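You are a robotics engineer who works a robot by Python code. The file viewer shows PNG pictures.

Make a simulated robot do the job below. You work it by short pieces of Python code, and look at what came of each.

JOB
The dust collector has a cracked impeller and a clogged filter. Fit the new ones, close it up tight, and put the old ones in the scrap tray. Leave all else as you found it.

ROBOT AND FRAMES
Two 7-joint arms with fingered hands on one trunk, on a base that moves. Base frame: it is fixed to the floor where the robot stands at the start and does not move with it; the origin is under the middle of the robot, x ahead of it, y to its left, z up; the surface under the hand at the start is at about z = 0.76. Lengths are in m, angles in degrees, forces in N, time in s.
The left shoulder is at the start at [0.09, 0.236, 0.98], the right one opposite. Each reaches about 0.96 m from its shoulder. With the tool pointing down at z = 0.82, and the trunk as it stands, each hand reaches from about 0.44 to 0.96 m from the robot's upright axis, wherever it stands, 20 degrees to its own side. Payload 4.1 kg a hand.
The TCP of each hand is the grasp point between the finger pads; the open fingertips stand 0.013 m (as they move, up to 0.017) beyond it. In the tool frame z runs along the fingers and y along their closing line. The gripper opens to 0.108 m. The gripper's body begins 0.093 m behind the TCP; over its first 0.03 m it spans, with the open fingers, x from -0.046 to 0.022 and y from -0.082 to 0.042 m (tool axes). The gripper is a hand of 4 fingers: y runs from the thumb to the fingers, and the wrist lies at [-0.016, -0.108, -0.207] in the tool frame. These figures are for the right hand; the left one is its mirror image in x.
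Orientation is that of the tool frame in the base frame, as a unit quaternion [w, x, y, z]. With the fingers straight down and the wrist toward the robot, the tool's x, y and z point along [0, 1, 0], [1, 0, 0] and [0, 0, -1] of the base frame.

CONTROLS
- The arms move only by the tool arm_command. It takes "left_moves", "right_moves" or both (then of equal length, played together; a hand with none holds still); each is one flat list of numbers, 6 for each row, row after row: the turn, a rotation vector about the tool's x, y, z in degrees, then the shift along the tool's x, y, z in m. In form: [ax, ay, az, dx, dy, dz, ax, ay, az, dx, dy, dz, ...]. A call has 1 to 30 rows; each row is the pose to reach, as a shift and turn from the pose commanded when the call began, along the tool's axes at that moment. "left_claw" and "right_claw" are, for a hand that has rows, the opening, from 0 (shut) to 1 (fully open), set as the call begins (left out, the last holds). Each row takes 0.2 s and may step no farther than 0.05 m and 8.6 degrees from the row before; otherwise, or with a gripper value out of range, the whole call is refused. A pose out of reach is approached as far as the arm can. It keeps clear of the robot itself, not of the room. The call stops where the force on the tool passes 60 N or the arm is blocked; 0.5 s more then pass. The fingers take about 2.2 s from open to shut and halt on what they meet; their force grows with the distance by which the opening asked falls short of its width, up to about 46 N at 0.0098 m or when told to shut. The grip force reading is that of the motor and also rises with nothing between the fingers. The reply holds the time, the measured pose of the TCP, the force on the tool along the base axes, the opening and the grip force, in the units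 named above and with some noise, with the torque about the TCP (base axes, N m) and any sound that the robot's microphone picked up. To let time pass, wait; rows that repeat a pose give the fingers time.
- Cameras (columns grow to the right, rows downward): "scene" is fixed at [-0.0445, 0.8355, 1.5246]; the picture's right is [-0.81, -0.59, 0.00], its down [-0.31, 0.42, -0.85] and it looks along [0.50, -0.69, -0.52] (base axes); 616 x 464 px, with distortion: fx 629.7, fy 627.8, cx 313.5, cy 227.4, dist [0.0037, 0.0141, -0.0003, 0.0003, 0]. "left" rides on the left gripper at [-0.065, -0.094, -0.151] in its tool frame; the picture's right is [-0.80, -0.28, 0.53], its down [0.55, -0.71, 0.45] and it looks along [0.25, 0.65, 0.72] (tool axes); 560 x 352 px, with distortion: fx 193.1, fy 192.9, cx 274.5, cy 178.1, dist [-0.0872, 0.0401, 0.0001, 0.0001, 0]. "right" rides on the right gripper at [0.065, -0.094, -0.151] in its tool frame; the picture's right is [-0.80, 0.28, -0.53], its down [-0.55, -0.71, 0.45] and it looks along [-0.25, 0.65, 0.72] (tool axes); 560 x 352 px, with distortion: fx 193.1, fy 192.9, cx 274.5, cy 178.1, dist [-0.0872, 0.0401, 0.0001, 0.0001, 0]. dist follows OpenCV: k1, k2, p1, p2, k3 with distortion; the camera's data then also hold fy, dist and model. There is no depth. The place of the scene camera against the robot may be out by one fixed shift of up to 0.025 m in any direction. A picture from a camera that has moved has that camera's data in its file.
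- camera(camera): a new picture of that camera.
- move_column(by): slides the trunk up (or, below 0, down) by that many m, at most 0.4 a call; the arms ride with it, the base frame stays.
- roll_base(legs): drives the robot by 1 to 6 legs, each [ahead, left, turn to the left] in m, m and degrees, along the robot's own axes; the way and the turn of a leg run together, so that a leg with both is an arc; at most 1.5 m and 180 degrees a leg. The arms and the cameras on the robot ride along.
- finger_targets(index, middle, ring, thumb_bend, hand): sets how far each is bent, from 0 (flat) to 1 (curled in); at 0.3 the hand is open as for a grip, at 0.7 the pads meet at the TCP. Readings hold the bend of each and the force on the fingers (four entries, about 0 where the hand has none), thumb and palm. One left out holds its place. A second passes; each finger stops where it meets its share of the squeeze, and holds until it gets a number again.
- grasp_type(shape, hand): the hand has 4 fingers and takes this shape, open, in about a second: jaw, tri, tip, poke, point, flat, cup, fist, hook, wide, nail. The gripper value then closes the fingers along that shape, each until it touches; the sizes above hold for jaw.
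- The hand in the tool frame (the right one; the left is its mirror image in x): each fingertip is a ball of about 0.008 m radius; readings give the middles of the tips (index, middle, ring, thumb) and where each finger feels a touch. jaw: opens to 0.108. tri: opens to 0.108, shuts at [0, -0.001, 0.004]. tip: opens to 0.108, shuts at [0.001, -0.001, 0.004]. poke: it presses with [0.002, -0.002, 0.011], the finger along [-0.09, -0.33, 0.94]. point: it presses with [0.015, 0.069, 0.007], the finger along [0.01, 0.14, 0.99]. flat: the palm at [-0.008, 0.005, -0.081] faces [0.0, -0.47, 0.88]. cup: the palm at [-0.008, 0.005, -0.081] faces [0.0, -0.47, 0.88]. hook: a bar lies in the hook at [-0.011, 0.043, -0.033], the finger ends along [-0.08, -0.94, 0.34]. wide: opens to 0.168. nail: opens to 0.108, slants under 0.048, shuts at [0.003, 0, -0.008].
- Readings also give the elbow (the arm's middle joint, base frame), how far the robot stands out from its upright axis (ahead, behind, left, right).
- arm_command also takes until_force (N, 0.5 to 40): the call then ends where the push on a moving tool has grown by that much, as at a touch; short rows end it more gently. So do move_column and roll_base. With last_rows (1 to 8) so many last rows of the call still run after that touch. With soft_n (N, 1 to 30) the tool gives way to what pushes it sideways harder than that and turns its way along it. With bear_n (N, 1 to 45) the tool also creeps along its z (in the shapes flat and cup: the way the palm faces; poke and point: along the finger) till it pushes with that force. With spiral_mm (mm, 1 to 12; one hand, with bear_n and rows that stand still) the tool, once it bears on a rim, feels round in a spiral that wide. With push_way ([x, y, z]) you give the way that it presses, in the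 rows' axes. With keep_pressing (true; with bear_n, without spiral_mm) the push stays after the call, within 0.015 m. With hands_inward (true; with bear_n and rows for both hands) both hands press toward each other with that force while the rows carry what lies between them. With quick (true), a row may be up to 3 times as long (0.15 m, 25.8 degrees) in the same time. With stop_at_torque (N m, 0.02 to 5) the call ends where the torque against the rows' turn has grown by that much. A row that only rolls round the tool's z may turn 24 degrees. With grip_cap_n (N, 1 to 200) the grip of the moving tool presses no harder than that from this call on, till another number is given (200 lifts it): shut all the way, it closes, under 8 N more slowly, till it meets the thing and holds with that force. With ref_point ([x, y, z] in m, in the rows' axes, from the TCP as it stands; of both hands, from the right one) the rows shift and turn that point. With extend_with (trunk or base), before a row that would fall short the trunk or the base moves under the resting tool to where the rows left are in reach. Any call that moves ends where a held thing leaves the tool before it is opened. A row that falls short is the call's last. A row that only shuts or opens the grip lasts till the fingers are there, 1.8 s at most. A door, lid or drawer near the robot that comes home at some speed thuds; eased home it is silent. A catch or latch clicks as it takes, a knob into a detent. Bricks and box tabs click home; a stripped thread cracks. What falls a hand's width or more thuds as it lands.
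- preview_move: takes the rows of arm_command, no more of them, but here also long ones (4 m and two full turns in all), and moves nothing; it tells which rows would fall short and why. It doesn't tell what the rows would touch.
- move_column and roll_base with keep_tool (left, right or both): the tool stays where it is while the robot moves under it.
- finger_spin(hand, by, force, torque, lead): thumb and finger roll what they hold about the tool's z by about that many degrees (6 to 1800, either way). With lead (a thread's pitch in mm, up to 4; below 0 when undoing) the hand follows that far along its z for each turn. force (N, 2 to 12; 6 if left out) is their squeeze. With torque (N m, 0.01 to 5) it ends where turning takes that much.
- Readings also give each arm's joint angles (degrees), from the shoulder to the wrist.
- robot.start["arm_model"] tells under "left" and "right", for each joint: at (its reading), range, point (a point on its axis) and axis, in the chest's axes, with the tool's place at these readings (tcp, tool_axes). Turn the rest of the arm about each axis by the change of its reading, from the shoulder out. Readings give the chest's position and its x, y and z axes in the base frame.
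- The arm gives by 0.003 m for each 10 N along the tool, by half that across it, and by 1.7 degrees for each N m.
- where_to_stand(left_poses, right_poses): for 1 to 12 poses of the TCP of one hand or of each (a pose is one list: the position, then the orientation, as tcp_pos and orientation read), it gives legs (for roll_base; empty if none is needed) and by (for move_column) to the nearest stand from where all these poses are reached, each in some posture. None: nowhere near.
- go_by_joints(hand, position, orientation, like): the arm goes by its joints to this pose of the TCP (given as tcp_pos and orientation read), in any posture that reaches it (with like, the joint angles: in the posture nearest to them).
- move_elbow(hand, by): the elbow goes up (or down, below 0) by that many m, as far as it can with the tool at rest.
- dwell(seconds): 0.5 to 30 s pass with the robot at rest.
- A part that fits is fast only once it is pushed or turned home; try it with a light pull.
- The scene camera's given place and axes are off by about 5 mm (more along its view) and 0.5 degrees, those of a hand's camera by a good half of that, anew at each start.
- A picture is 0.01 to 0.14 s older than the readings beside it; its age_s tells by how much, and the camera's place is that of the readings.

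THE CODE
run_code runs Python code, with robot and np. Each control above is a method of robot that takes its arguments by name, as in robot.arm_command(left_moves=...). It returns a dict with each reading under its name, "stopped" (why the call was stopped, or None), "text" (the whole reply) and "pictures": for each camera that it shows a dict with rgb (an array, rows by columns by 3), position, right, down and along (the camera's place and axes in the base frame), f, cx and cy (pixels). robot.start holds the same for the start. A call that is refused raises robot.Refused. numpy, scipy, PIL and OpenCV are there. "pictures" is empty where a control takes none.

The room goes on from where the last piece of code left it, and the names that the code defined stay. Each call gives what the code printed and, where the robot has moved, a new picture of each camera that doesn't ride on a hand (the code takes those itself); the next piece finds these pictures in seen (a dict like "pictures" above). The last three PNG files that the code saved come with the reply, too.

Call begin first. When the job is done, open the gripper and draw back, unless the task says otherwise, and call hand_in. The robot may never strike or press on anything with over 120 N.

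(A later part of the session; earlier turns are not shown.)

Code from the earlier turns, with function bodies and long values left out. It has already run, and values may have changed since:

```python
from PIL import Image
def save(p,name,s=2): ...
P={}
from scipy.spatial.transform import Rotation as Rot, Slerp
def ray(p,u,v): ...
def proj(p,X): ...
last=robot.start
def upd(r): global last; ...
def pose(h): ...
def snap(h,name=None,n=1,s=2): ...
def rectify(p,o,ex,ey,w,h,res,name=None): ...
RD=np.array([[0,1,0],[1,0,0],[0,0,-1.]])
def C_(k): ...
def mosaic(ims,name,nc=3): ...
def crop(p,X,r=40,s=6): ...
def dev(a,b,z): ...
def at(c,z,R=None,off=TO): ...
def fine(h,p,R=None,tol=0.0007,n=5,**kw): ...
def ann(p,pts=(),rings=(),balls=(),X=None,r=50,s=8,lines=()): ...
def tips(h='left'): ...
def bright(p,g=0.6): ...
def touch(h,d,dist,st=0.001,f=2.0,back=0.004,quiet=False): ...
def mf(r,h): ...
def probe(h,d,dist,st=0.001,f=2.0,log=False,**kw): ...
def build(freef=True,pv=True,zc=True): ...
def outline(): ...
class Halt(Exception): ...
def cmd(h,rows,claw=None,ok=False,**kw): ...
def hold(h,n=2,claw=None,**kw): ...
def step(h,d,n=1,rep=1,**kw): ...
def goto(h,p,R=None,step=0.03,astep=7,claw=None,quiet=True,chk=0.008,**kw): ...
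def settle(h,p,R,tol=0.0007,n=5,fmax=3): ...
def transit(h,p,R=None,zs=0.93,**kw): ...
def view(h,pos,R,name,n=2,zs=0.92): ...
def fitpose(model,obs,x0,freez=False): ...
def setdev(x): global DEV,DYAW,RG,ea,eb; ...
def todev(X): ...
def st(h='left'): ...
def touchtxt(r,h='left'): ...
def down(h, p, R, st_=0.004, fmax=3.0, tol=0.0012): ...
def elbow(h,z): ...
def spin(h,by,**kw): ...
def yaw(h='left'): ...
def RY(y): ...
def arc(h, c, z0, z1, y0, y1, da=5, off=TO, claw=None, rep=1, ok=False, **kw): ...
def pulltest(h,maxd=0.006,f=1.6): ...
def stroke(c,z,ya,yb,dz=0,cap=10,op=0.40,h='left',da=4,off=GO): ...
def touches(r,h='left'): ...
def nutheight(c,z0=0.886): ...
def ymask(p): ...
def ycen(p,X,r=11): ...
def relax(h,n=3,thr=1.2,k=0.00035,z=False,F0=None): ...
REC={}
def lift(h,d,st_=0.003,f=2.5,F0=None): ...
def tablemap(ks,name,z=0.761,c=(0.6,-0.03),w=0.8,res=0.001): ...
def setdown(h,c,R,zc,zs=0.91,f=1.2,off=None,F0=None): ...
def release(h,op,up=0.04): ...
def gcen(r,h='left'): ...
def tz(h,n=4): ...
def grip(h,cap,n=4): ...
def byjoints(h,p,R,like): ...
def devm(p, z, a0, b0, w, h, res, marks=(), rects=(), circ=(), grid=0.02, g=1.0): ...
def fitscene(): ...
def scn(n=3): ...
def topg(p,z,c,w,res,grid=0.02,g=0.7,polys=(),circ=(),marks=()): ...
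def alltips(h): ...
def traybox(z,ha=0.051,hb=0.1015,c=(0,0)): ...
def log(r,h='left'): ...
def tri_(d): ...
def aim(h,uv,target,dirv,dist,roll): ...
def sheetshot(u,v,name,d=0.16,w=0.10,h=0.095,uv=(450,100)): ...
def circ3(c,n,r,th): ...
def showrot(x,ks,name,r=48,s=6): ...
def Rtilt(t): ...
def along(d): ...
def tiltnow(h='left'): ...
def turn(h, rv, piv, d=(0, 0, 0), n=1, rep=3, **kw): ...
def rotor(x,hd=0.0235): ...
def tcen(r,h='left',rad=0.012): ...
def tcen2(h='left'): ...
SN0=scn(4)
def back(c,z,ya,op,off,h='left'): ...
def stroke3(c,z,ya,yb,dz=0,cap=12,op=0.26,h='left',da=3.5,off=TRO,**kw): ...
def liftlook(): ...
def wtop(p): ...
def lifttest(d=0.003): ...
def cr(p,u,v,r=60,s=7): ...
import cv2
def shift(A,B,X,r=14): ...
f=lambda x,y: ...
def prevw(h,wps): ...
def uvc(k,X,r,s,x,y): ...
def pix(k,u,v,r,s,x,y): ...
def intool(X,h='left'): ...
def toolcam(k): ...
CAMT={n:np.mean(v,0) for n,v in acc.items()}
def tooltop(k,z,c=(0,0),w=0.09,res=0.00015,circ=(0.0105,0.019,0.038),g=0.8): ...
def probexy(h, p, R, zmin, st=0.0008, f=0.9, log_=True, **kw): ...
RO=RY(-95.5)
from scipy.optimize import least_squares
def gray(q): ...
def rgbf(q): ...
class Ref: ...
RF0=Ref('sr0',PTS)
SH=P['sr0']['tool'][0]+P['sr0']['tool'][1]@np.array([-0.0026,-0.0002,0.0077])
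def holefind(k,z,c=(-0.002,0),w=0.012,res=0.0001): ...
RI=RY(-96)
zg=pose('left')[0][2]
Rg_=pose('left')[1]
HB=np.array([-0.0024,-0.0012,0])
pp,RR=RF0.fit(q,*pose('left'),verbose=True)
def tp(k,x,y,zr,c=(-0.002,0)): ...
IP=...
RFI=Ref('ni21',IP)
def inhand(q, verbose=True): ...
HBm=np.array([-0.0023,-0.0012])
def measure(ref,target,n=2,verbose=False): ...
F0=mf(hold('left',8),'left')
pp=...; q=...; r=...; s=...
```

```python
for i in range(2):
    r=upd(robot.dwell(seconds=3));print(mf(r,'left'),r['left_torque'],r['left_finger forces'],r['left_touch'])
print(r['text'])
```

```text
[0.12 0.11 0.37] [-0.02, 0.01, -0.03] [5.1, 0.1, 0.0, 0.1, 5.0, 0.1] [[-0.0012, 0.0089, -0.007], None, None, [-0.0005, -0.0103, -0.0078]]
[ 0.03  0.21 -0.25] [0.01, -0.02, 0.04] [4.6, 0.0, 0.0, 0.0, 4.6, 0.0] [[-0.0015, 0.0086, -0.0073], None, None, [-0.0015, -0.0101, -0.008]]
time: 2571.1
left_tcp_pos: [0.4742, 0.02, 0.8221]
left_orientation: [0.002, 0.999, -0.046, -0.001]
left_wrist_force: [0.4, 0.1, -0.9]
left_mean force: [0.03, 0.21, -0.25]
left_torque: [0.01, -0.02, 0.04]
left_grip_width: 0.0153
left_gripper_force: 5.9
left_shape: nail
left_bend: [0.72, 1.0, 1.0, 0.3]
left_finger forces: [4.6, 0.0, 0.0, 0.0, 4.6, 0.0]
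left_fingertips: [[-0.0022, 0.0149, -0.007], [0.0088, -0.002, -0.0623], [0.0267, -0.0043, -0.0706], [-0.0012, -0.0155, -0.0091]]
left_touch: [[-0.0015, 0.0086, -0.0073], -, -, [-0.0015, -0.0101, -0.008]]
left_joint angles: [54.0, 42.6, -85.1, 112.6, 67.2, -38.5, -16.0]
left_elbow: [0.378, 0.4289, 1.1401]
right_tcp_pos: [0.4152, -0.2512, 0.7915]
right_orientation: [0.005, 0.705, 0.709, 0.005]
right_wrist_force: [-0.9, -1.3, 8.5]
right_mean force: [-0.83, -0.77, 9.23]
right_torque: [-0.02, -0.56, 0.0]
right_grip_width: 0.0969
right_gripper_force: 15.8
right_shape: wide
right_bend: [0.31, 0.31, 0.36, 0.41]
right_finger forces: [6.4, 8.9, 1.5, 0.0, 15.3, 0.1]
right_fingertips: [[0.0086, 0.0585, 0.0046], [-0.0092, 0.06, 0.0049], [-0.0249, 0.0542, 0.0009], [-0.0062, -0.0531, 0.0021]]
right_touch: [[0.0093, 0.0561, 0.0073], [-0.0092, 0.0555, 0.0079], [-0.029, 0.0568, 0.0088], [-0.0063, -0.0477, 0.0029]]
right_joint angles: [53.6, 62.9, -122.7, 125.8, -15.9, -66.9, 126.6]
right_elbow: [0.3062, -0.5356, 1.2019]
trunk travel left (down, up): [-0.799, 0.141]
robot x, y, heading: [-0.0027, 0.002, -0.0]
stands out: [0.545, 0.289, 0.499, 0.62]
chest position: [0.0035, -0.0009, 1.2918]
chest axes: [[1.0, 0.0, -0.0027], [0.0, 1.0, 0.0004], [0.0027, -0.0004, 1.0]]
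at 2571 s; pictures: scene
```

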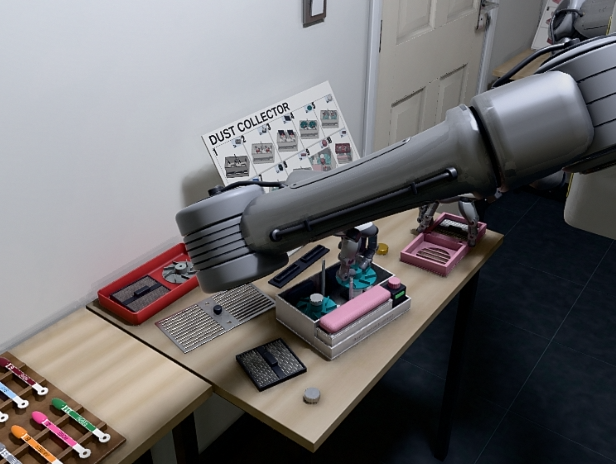

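```python
q=snap('right','r3',n=3)
S=scn(4)
X=np.array([0.414,-0.251,0.785])
ql=P['ins1']
def c2(p,u,v,r,s):
    im=Image.fromarray(bright(p,0.8)['rgb']).crop((int(u-r),int(v-r),int(u+r),int(v+r)));return im.resize((im.width*s,im.height*s),Image.LANCZOS)
u_,v_=proj(S,X)[0]
mosaic([c2(SN0,u_,v_,60,5),c2(P['SW9'],u_,v_,60,5),c2(S,u_,v_,60,5),c2(P['oi7'],270,110,50,6),c2(P['ins0'],270,110,50,6),c2(P['ins1'],270,110,50,6)],'m.png')
save(P['r2'],'r2.png')
```

```text
at 2571 s; pictures: r3.png, m.png, r2.png
```

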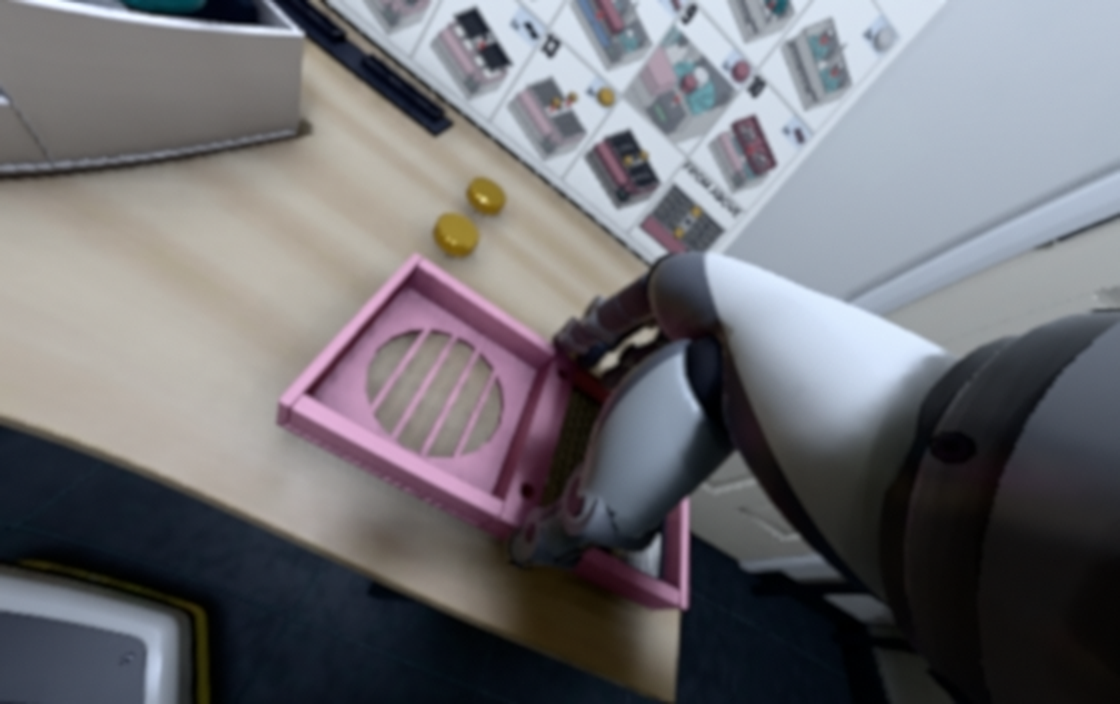

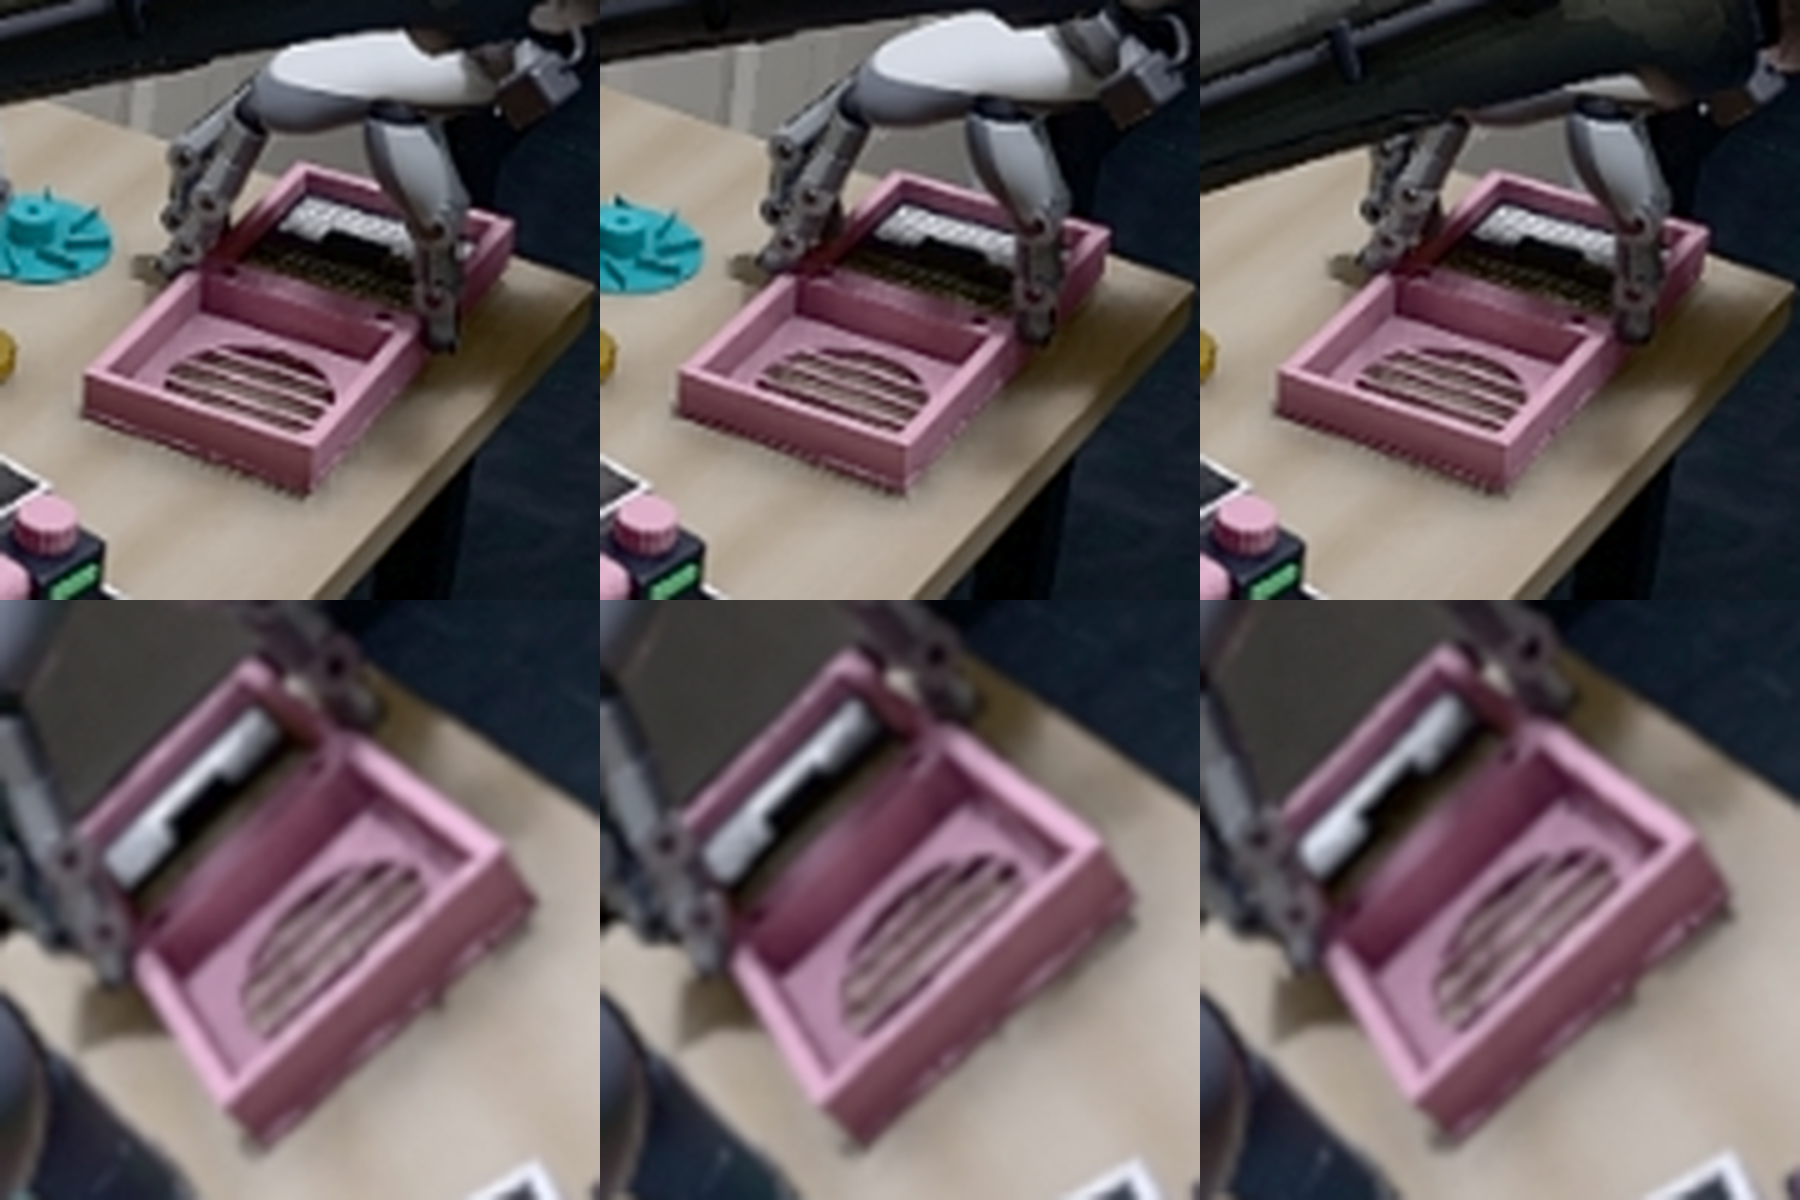

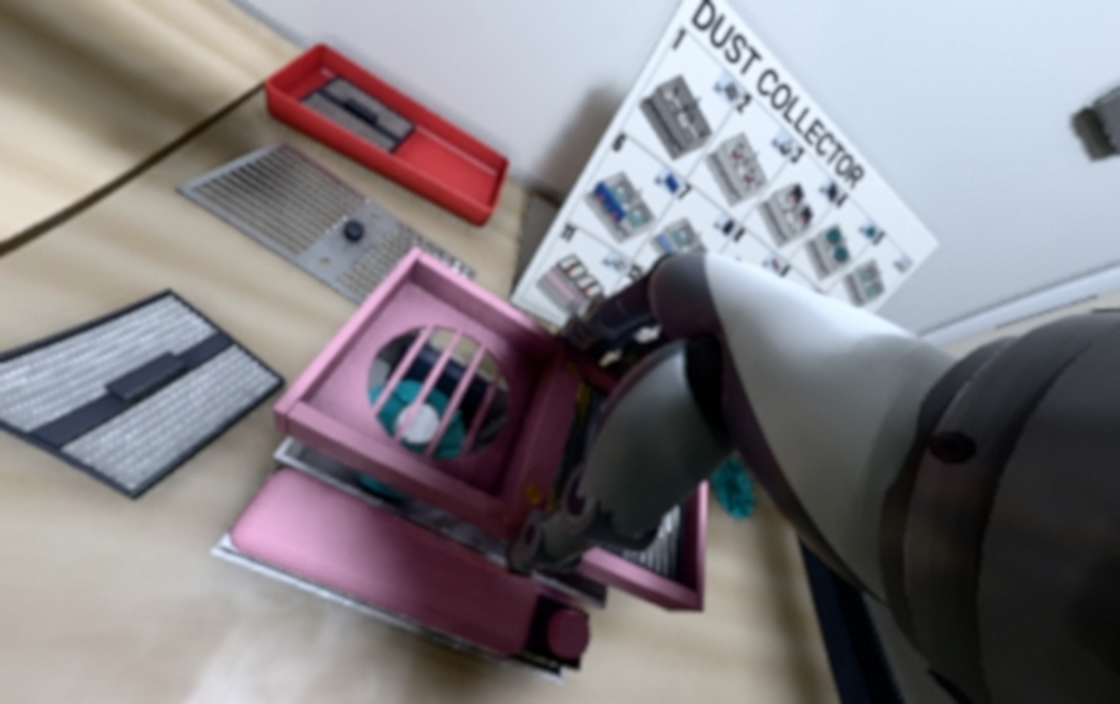

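```python
r=step('left',[0,0,0.003],2,2)
REC['tray_table']=pose('right')
# open the right hand a little at a time
print(last['right_grip_width'])
r=hold('right',3,0.66,ok=True);log(r,'right')
p0=pose('right')[0]
for i in range(3):
    r=goto('right',[p0[0],p0[1],0.80],step=0.005,ok=True)
    if not r['stopped']: break
log(r,'right')
r=hold('right',2,0.78,ok=True)
r=goto('right',[p0[0]-0.005,p0[1]-0.005,0.86],step=0.015,ok=True);log(r,'right')
S2=scn(4)
q,s,pp=measure(RF0,SH,verbose=True);print((s[:2]-HBm)*1000,s[2]*1000,pose('left')[0])
mosaic([c2(S,u_,v_,60,5),c2(S2,u_,v_,60,5)],'m.png')
```

```text
0.0969
yaw 0.3 tcp [ 0.4163 -0.2514  0.7926] mid [ 0.4159 -0.2511  0.7905] mid_t [ 0.3 -0.4  2.1] w 0.1123 ff [0.7, 2.2, 0.0] 0.0 F [-0.4 -0.   3.7] T [-0.02, -0.19, 0.0]
yaw 0.3 tcp [ 0.4147 -0.2509  0.794 ] mid [ 0.4145 -0.2505  0.7918] mid_t [ 0.3 -0.2  2.2] w 0.1113 ff [0.2, 0.1, 0.0] 0.0 F [-0.2  0.1  1.2] T [0.01, -0.06, -0.01]
yaw 0.3 tcp [ 0.4122 -0.2566  0.8608] mid [ 0.4129 -0.2567  0.8639] mid_t [-0.1  0.7 -3.1] w 0.131 ff [0.0, 0.1, 0.0] 0.0 F [-0.7 -0.1  0.6] T [-0.02, 0.02, -0.01]
  n 11 of 11 res px [0.05 0.02 0.1  0.08 0.2  0.13 1.06 0.11 0.04 0.18 0.11] ncc [1.0, 1.0, 1.0, 0.99, 0.98, 0.99, 0.99, 0.99, 1.0, 0.99, 0.99] dp [ 0.9 -0.  -0.2] dr [0.03 0.03 0.09]
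[-0.8658  0.2289] 9.123231952828386 [0.4744 0.0185 0.8223]
at 2580 s; pictures: scene, m.png
```

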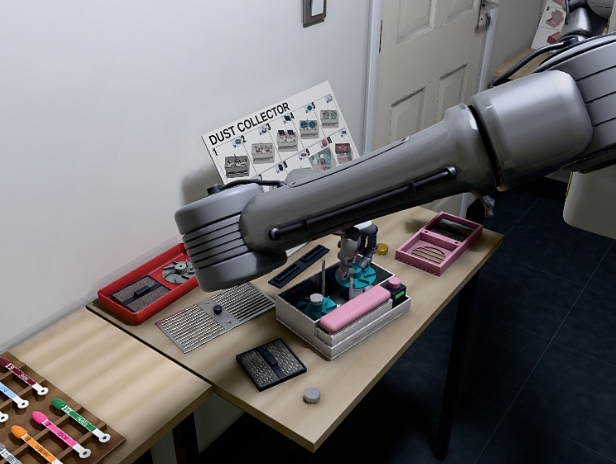

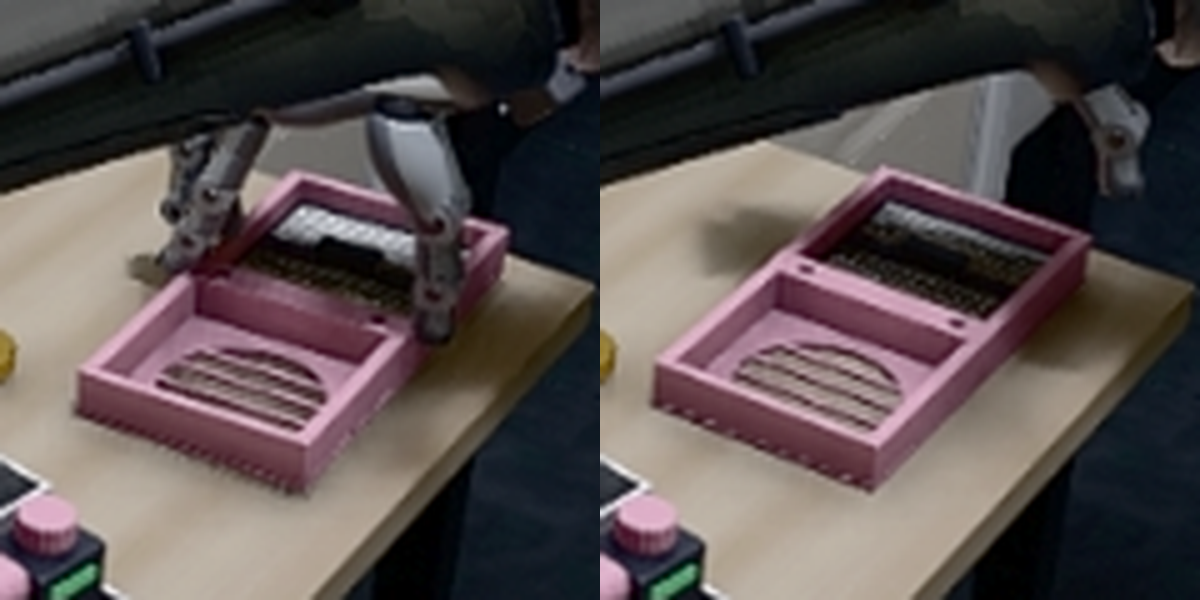

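```python
F0=np.array([0,0,-0.15])
def insert(ref,target,hole,n,zstop,dz=0.001,fz=0.7,fxy=1.2,gain=0.7,tol=0.0005):
    q,s,pp=measure(ref,target)
    for i in range(n):
        e=s[:2]-hole
        row=[0,0,0,gain*e[0],gain*e[1],dz if np.linalg.norm(e)<tol else dz*0.25]
        r=cmd('left',[row]*6,ok=True);F=mf(r,'left')-F0
        if F[2]>fz: F=mf(hold('left',8,ok=True),'left')-F0
        q,s,pp=measure(ref,target)
        print('tcp',r['left_tcp_pos'],'vis z %.4f'%pp[2],'err',((s[:2]-hole)*1000).round(1),'target z %.1f'%(s[2]*1000),'F',F.round(1),'ff',r['left_finger forces'][:2],r['left_finger forces'][4],'w',r['left_grip_width'])
        if F[2]>fz or np.linalg.norm(F[:2])>fxy or r['stopped'] or pp[2]<zstop: break
    return q,s,pp,F
q,s,pp,F=insert(RF0,SH,HBm,12,0.8145)
P['ins2']=q
mosaic([tooltop('ins0',-0.0104,(-0.002,0)),tooltop('ins2',-0.0104,(-0.002,0)),crop(bright(scn(3),0.7),SH,37,8)],'m.png')
```

```text
tcp [0.4743, 0.0172, 0.8226] vis z 0.8227 err [-0.1 -0.7] target z 9.7 F [ 0.1 -0.2  0.2] ff [5.1, 0.1] 4.7 w 0.0141
tcp [0.4743, 0.0172, 0.8226] vis z 0.8227 err [-0.1 -0.7] target z 9.6 F [-0.2  0.1  0. ] ff [5.2, 0.0] 4.8 w 0.0141
tcp [0.4748, 0.0178, 0.8214] vis z 0.8217 err [0.  0.3] target z 8.7 F [ 0.1 -0.2 -0.2] ff [5.2, 0.0] 4.9 w 0.0141
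tcp [0.4736, 0.0191, 0.8203] vis z 0.8206 err [0.  0.6] target z 7.6 F [-0.2  0.  -0.1] ff [5.2, 0.1] 4.9 w 0.0141
tcp [0.4733, 0.0188, 0.8205] vis z 0.8207 err [0.3 0.2] target z 7.7 F [0.3 0.1 0.1] ff [5.2, 0.0] 5.0 w 0.0142
tcp [0.4745, 0.0181, 0.8194] vis z 0.8204 err [-0.7 -0.1] target z 7.4 F [-0.2  0.4  1.2] ff [5.3, 0.0] 5.6 w 0.0148
at 2592 s; pictures: scene, m.png
```

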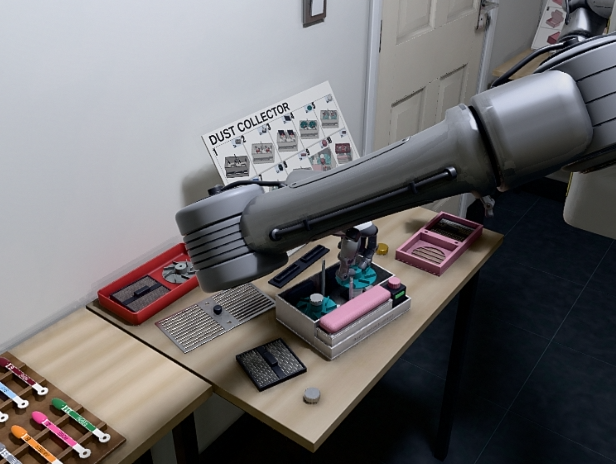

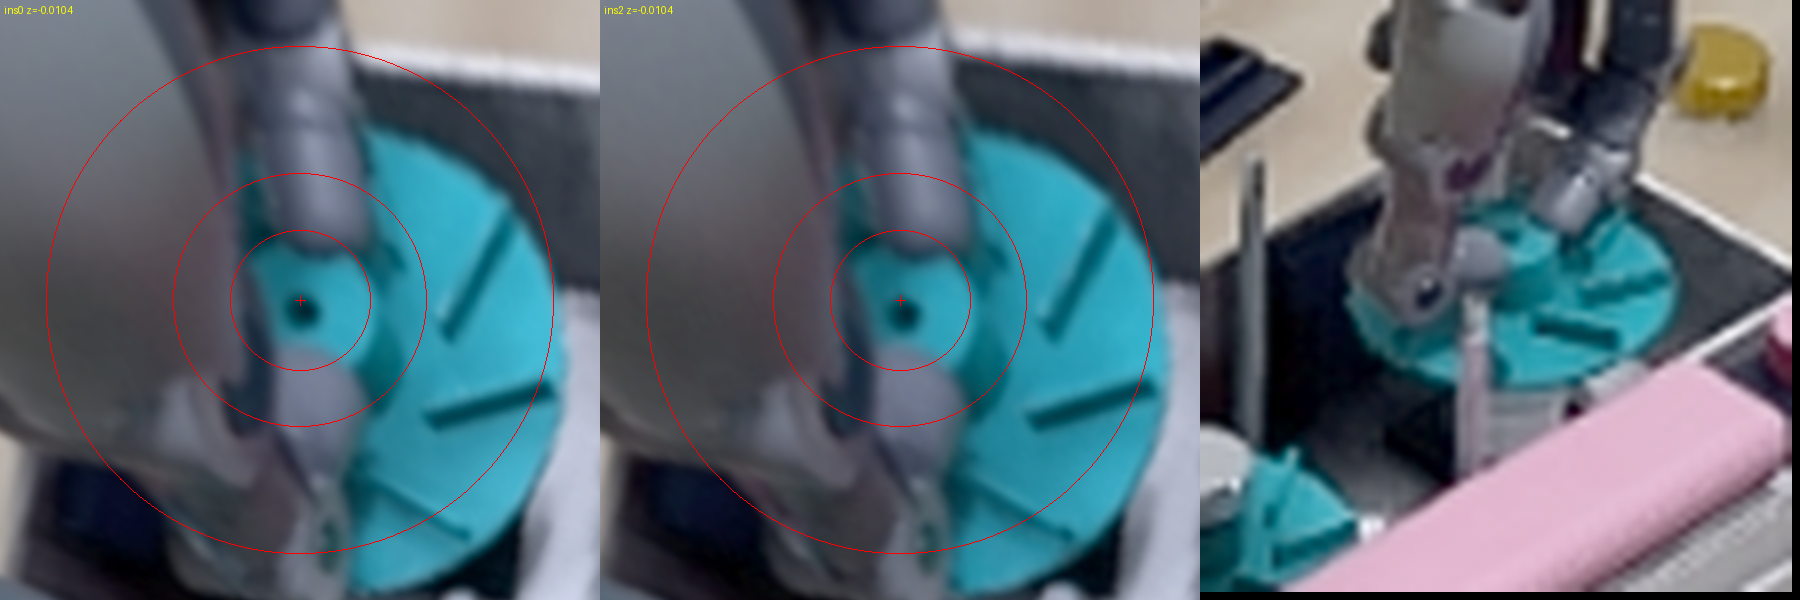

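```python
def ftavg(h='left',n=20):
    F=[];T=[]
    for i in range(n):
        r=hold(h,1,ok=True);F.append(r[h+'_wrist_force']);T.append(r[h+'_torque'])
    return np.mean(F,0),np.mean(T,0)
Fa,Ta=ftavg(n=24);print(Fa.round(2),Ta.round(3))
r=step('left',[0,0,0.002],1,3)
Fb,Tb=ftavg(n=24);print(Fb.round(2),Tb.round(3))
dF=Fa-Fb;dT=Ta-Tb;print('dF',dF.round(2),'dT',dT.round(3),'contact x,y mm',(-dT[1]/dF[2]*1000).round(1),(dT[0]/dF[2]*1000).round(1))
q,s,pp=measure(RF0,SH,n=3);P['ins3']=q;print((s[:2]-HBm)*1000,s[2]*1000)
print(holefind('ins0',-0.0104)*1000,holefind('ins2',-0.0104)*1000,holefind('ins3',-0.0104)*1000)
mosaic([tooltop(k,0.0025,(-0.002,0)) for k in ('ni21','ins2','ins3')],'m.png')
```

```text
[-0.1   0.28 -0.04] [-0.005  0.004  0.002]
[-0.2   1.2   1.37] [0.014 0.001 0.002]
dF [ 0.1  -0.92 -1.41] dT [-0.018  0.003 -0.001] contact x,y mm 2.1 13.0
[-0.0984  0.5154] 9.34892635706702
[ -2.0275  -1.4733 -10.4   ] [ -2.236   -2.1236 -10.4   ] [ -3.0404  -3.3943 -10.4   ]
at 2623 s; pictures: scene, m.png
```

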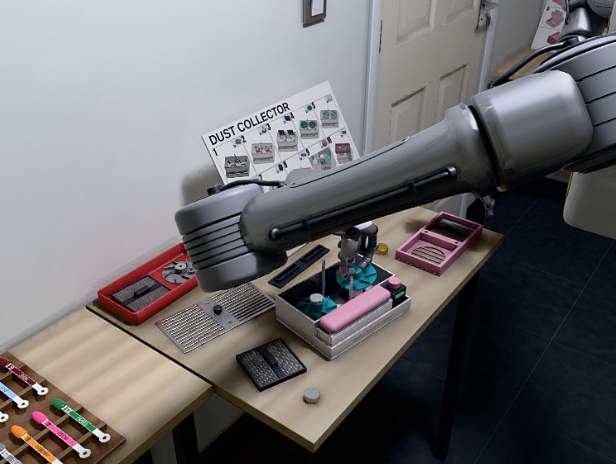

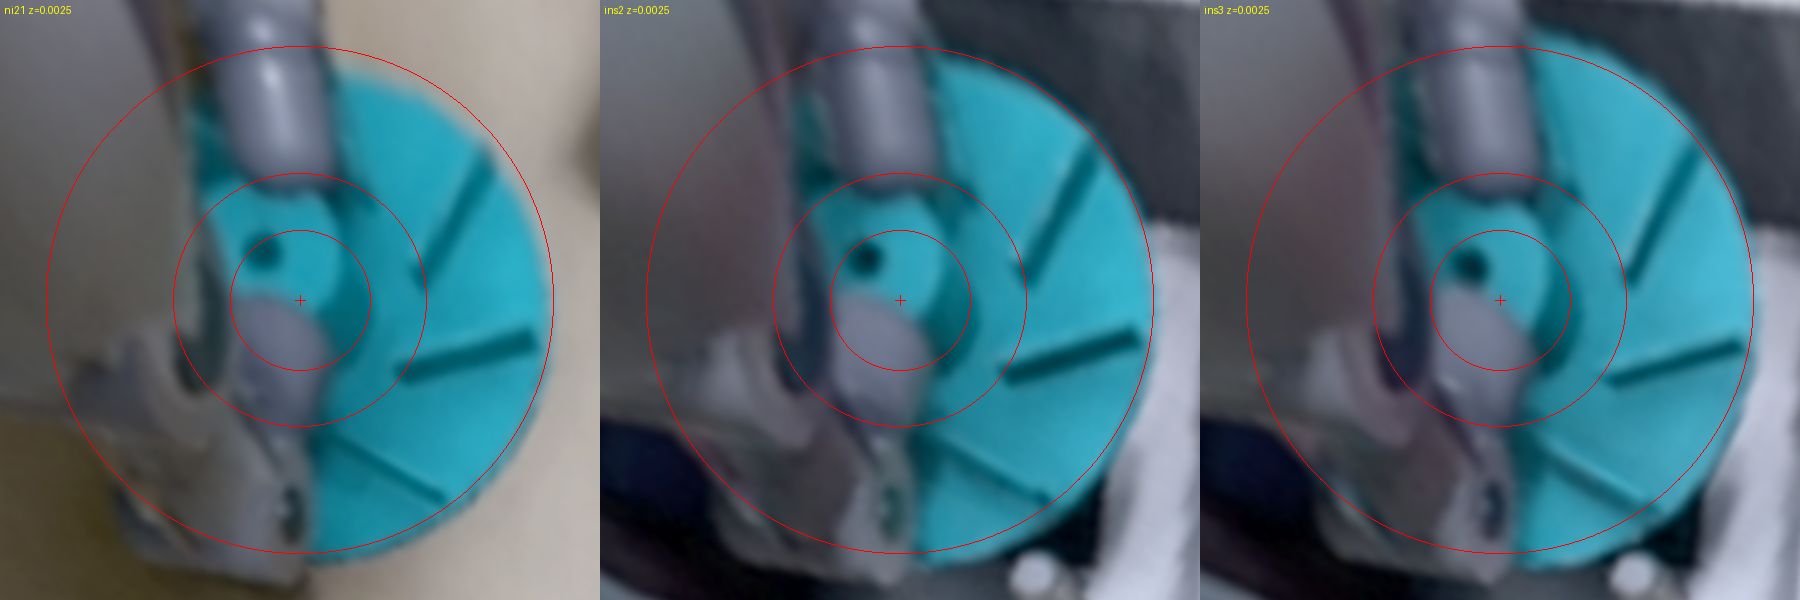

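```python
print(last['left_touch'],last['left_fingertips'],last['left_finger forces'],last['left_grip_width'],last['left_wrist_force'])
S=scn(3)
def impmodel(x):
    # x: shift(3) and tilt(2) about the hub top, in the tool frame
    Rr=Rot.from_rotvec([x[3],x[4],0]).as_matrix();c=np.array(x[:3]);th=np.linspace(0,2*np.pi,73)
    ring=lambda r,z:c+(Rr@np.stack([r*np.cos(th),r*np.sin(th),np.full_like(th,z)])).T
    return c,ring(0.0105,0),ring(0.038,0.013),c+Rr@[0,0,0.016]
def tealedge(k):
    q=toolcam(k);a=q['rgb'].astype(float);t=(a[:,:,1]+a[:,:,2])/2-a[:,:,0];t=t/(a.sum(2)/3+25)
    return t
def fitimp(k,x0=(-0.0023,-0.0012,-0.0104,0,0),ang=(100,262)):
    from scipy.ndimage import map_coordinates
    q=toolcam(k);a=q['rgb'].astype(float);t=(a[:,:,1]+a[:,:,2])/2-a[:,:,0]
    pts=[]
    for an in np.radians(np.arange(ang[0],ang[1],4)):
        rs=np.arange(0.030,0.047,0.0002);X=np.stack([-0.002+rs*np.cos(an),-0.001+rs*np.sin(an),np.full_like(rs,0.0026)],1)
        uv=proj(q,X);v=map_coordinates(t,[uv[:,1],uv[:,0]],order=3);lo=v[-8:].mean();i=np.argmin(np.gradient(v))
        hi=v[max(0,i-14)];j=np.where((v[:-1]>=(hi+lo)/2)&(v[1:]<(hi+lo)/2))[0]
        if len(j) and hi-lo>40: pts.append(uv[j[np.argmin(abs(j-i))]])
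    pts=np.array(pts);hole=proj(q,holefind(k,-0.0104))[0]
    rays=[ray(q,u,v) for u,v in pts]
    def f(x):
        Rr=Rot.from_rotvec([x[3],x[4],0]).as_matrix();c=np.array(x[:3])+Rr@[0,0,0.0135];n=Rr[:,2]
        e=[(np.linalg.norm(o+d*((c-o)@n)/(d@n)-c)-x[5])/0.0003 for o,d in rays]
        return np.concatenate([e,(proj(q,np.array(x[:3]))[0]-hole)/0.15,[(x[2]+0.0104)/0.0015,(x[5]-0.0388)/0.0002]])
    so=least_squares(f,list(x0)+[0.038],x_scale=[1e-3,1e-3,1e-3,0.02,0.02,1e-3],loss='soft_l1');x=so.x
    print(k,'hub top',(x[:3]*1000).round(1),'tilt',np.degrees(x[3:5]).round(1),'R %.1f'%(x[5]*1000),'bottom hole',(impmodel(x)[3]*1000).round(1),'n',len(pts),'rms %.2f'%so.fun[:-4].std())
    return x
for k in ('ni14','ni15','ni21','ni22','ins0','ins1','ins2','ins3'): fitimp(k)
mosaic([crop(bright(S,0.7),SH,37,12),crop(bright(C_('ins3'),0.7),SH+[0,0,0.01],55,8)],'m.png')
```

```text
[[-0.0016, 0.0084, -0.0057], None, None, [0.0012, -0.0098, -0.003]] [[-0.003, 0.0133, -0.0068], [0.0088, -0.002, -0.0623], [0.0267, -0.0043, -0.0706], [-0.0012, -0.0155, -0.0091]] [5.2, 0.1, 0.1, 0.0, 6.1, 0.0] 0.0145 [-1.1, -0.1, 1.0]
ni14 hub top [-0.4  1.7 -6.5] tilt [0.4 3. ] R 38.7 bottom hole [0.4 1.6 9.5] n 41 rms 0.58
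ni15 hub top [-0.6  1.3 -6.6] tilt [0.1 2.6] R 38.7 bottom hole [0.2 1.3 9.4] n 41 rms 0.76
ni21 hub top [-0.3  1.3 -6.4] tilt [0.5 2.9] R 38.7 bottom hole [0.5 1.1 9.5] n 41 rms 0.50
ni22 hub top [-0.4  0.8 -6.4] tilt [-1.3  2.3] R 38.7 bottom hole [0.2 1.2 9.6] n 41 rms 0.61
ins0 hub top [-0.5  0.4 -7.4] tilt [-1.8  0.8] R 38.6 bottom hole [-0.3  0.9  8.6] n 41 rms 0.98
ins1 hub top [-0.6  0.4 -7.9] tilt [-1.2  3.2] R 38.7 bottom hole [0.3 0.8 8.1] n 41 rms 0.89
ins2 hub top [-0.6  0.1 -6.9] tilt [-2. -2.] R 38.7 bottom hole [-1.1  0.7  9.1] n 41 rms 0.84
ins3 hub top [-0.5  0.1 -4.9] tilt [-9.2 -1.4] R 38.7 bottom hole [-0.9  2.7 10.9] n 41 rms 0.62
at 2623 s; pictures: m.png
```

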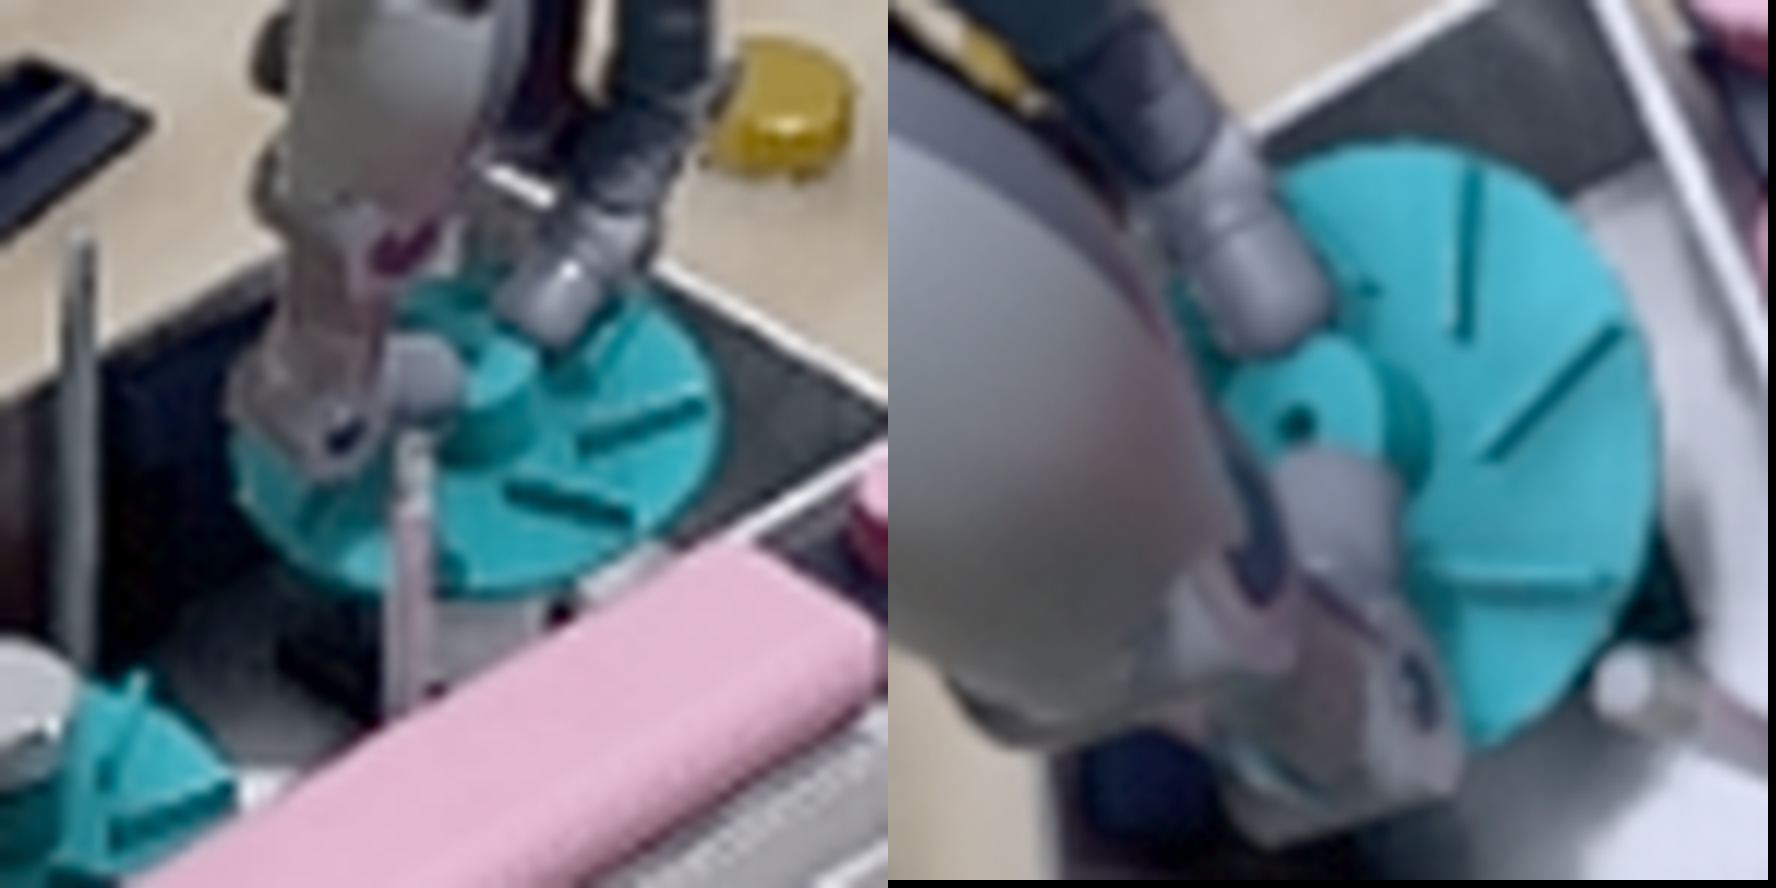

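```python
S=scn(10);P['SX0']=S;P['SX0']['h']='scene'
q=snap('left','ins4',n=6);q['tool']=pose('left');q['h']='left'
Xm=np.array([0.4722,0.0197,0.785])
mosaic([crop(bright(p,0.55),Xm,22,14) for p in (P['SW9'],P['SW8'],S)]+[crop(bright(C_(k),0.55),Xm,38,8) for k in ('sr0','ins0','ins4')],'m.png')
fitimp('ins4')
```

```text
ins4 hub top [-0.5  0.1 -5. ] tilt [-9.1 -1.6] R 38.7 bottom hole [-1.   2.6 10.8] n 41 rms 0.65
at 2623 s; pictures: ins4.png, m.png
```

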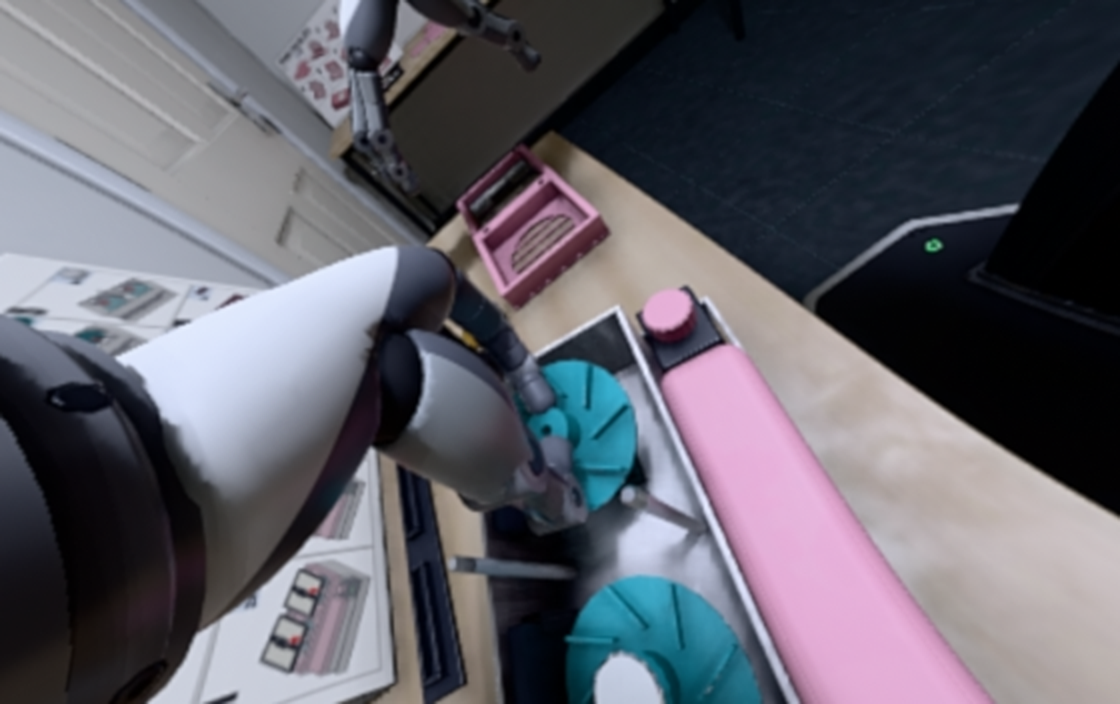

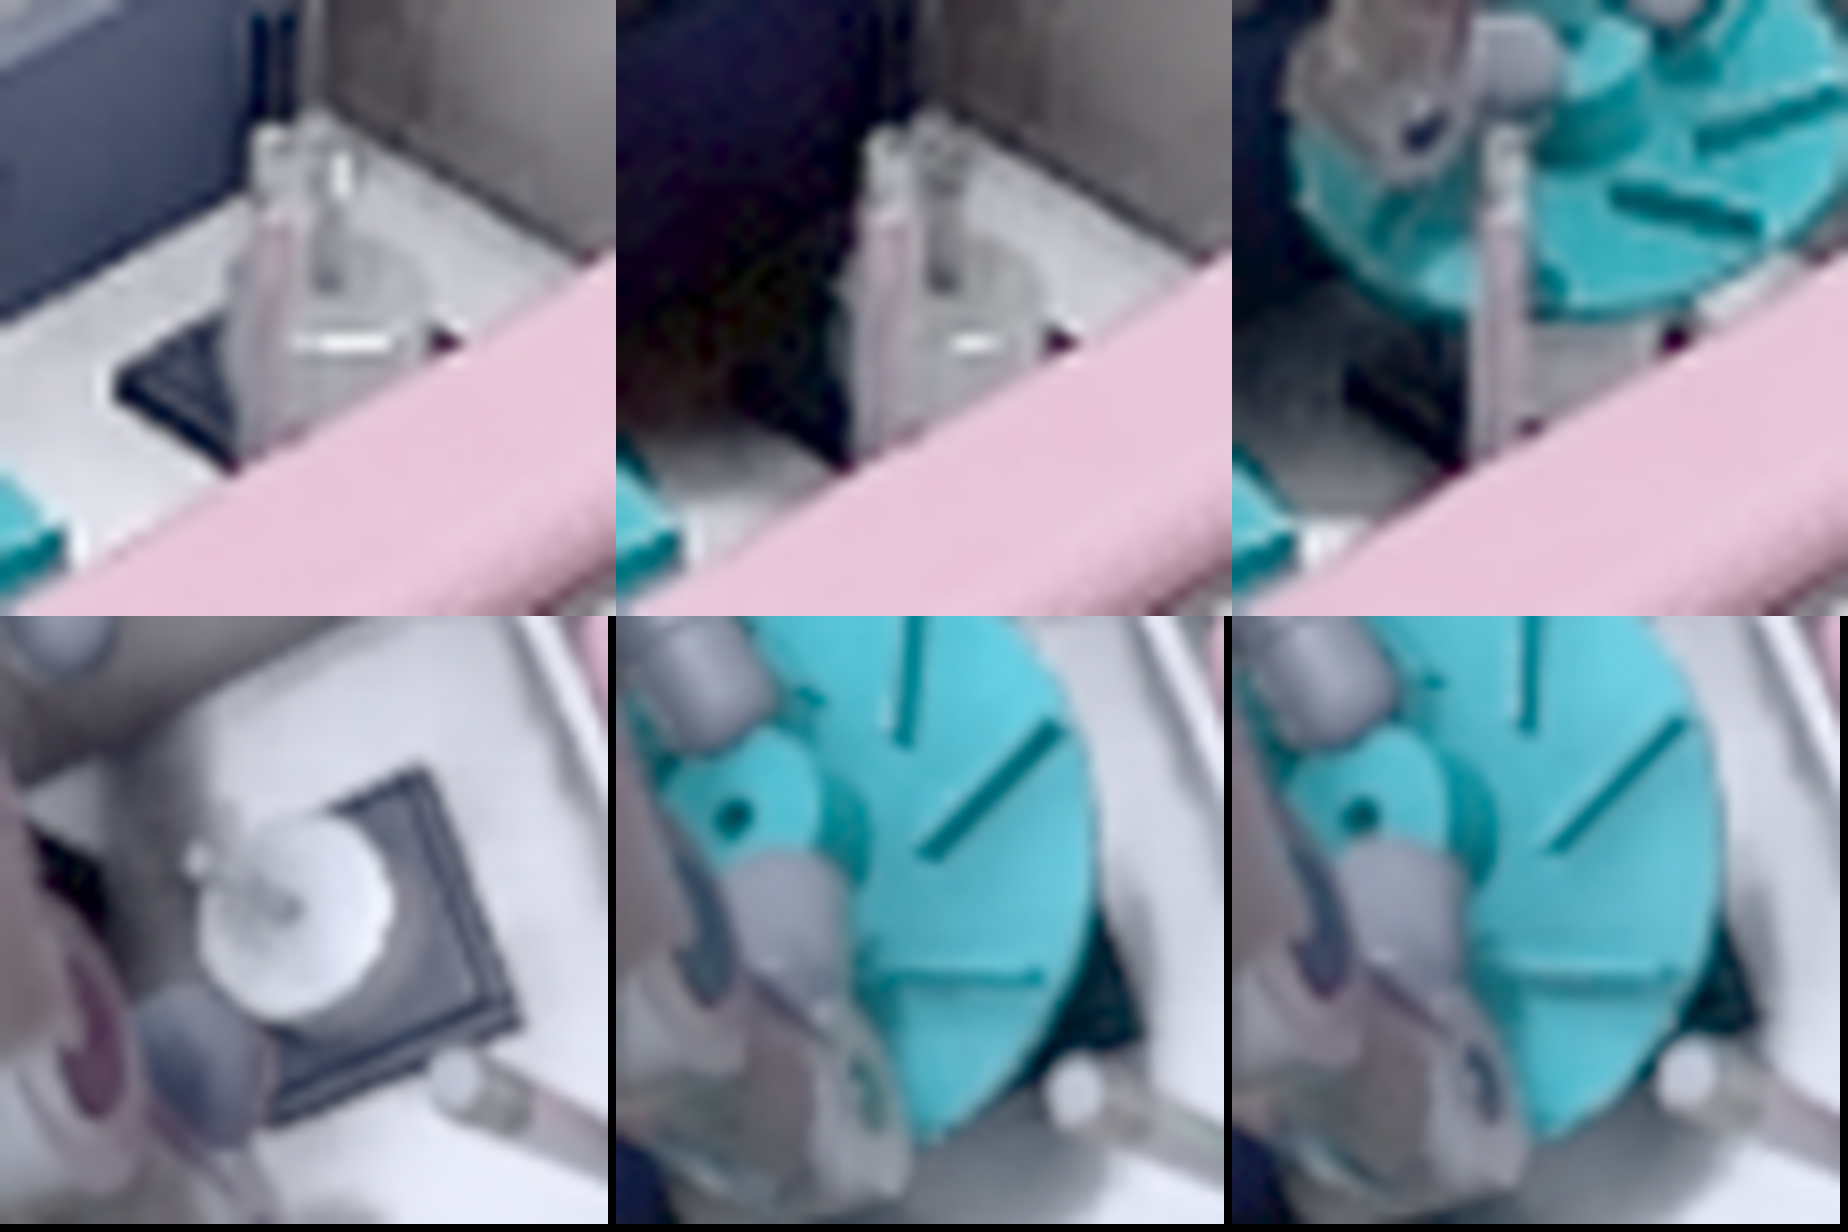

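```python
def look(name,Sname=None):
    q=snap('left',n=3);q['tool']=pose('left');q['h']='left';P[name]=q
    pp,RR=RF0.fit(q,*pose('left'),it=2);s=RR.T@(SH-pp)
    print('vis',pp.round(4),'err',((s[:2]-HBm)*1000).round(1),'shaft z %.1f'%(s[2]*1000))
    try: fitimp(name)
    except Exception as e: print('fitimp',e)
    S=scn(5);P['S'+name]=S;S['h']='scene';return q,S
r=hold('left',4,0.0,grip_cap_n=1.2,ok=True);log(r);touchtxt(r);print(r['left_fingertips'][0],r['left_fingertips'][3])
q,S=look('ins5')
mosaic([crop(bright(p,0.6),Xm+[0,0,0.015],30,10) for p in (P['SX0'],S)]+[tooltop(k,0.0025,(-0.002,0)) for k in ('ins4','ins5')],'m.png',2)
```

```text
yaw -95.3 tcp [0.4747 0.02   0.8225] mid [0.4733 0.0205 0.831 ] mid_t [-1.5 -0.3 -8.5] w 0.0148 ff [0.8, 0.1, 0.0] 2.4 F [-0.4  1.1  1.5] T [0.0, 0.01, -0.04]
left_touch: [[-0.0018, 0.0094, -0.0064], -, -, [-0.0003, -0.011, -0.0044]]
[-0.0018, 0.0149, -0.0079] [-0.0012, -0.0155, -0.0091]
vis [0.4746 0.0189 0.8224] err [-0.1  0.6] shaft z 9.4
ins5 hub top [-0.4 -0.6 -5.2] tilt [-8.3 -1.8] R 38.7 bottom hole [-0.9  1.7 10.6] n 41 rms 0.69
at 2625 s; pictures: scene, m.png
```

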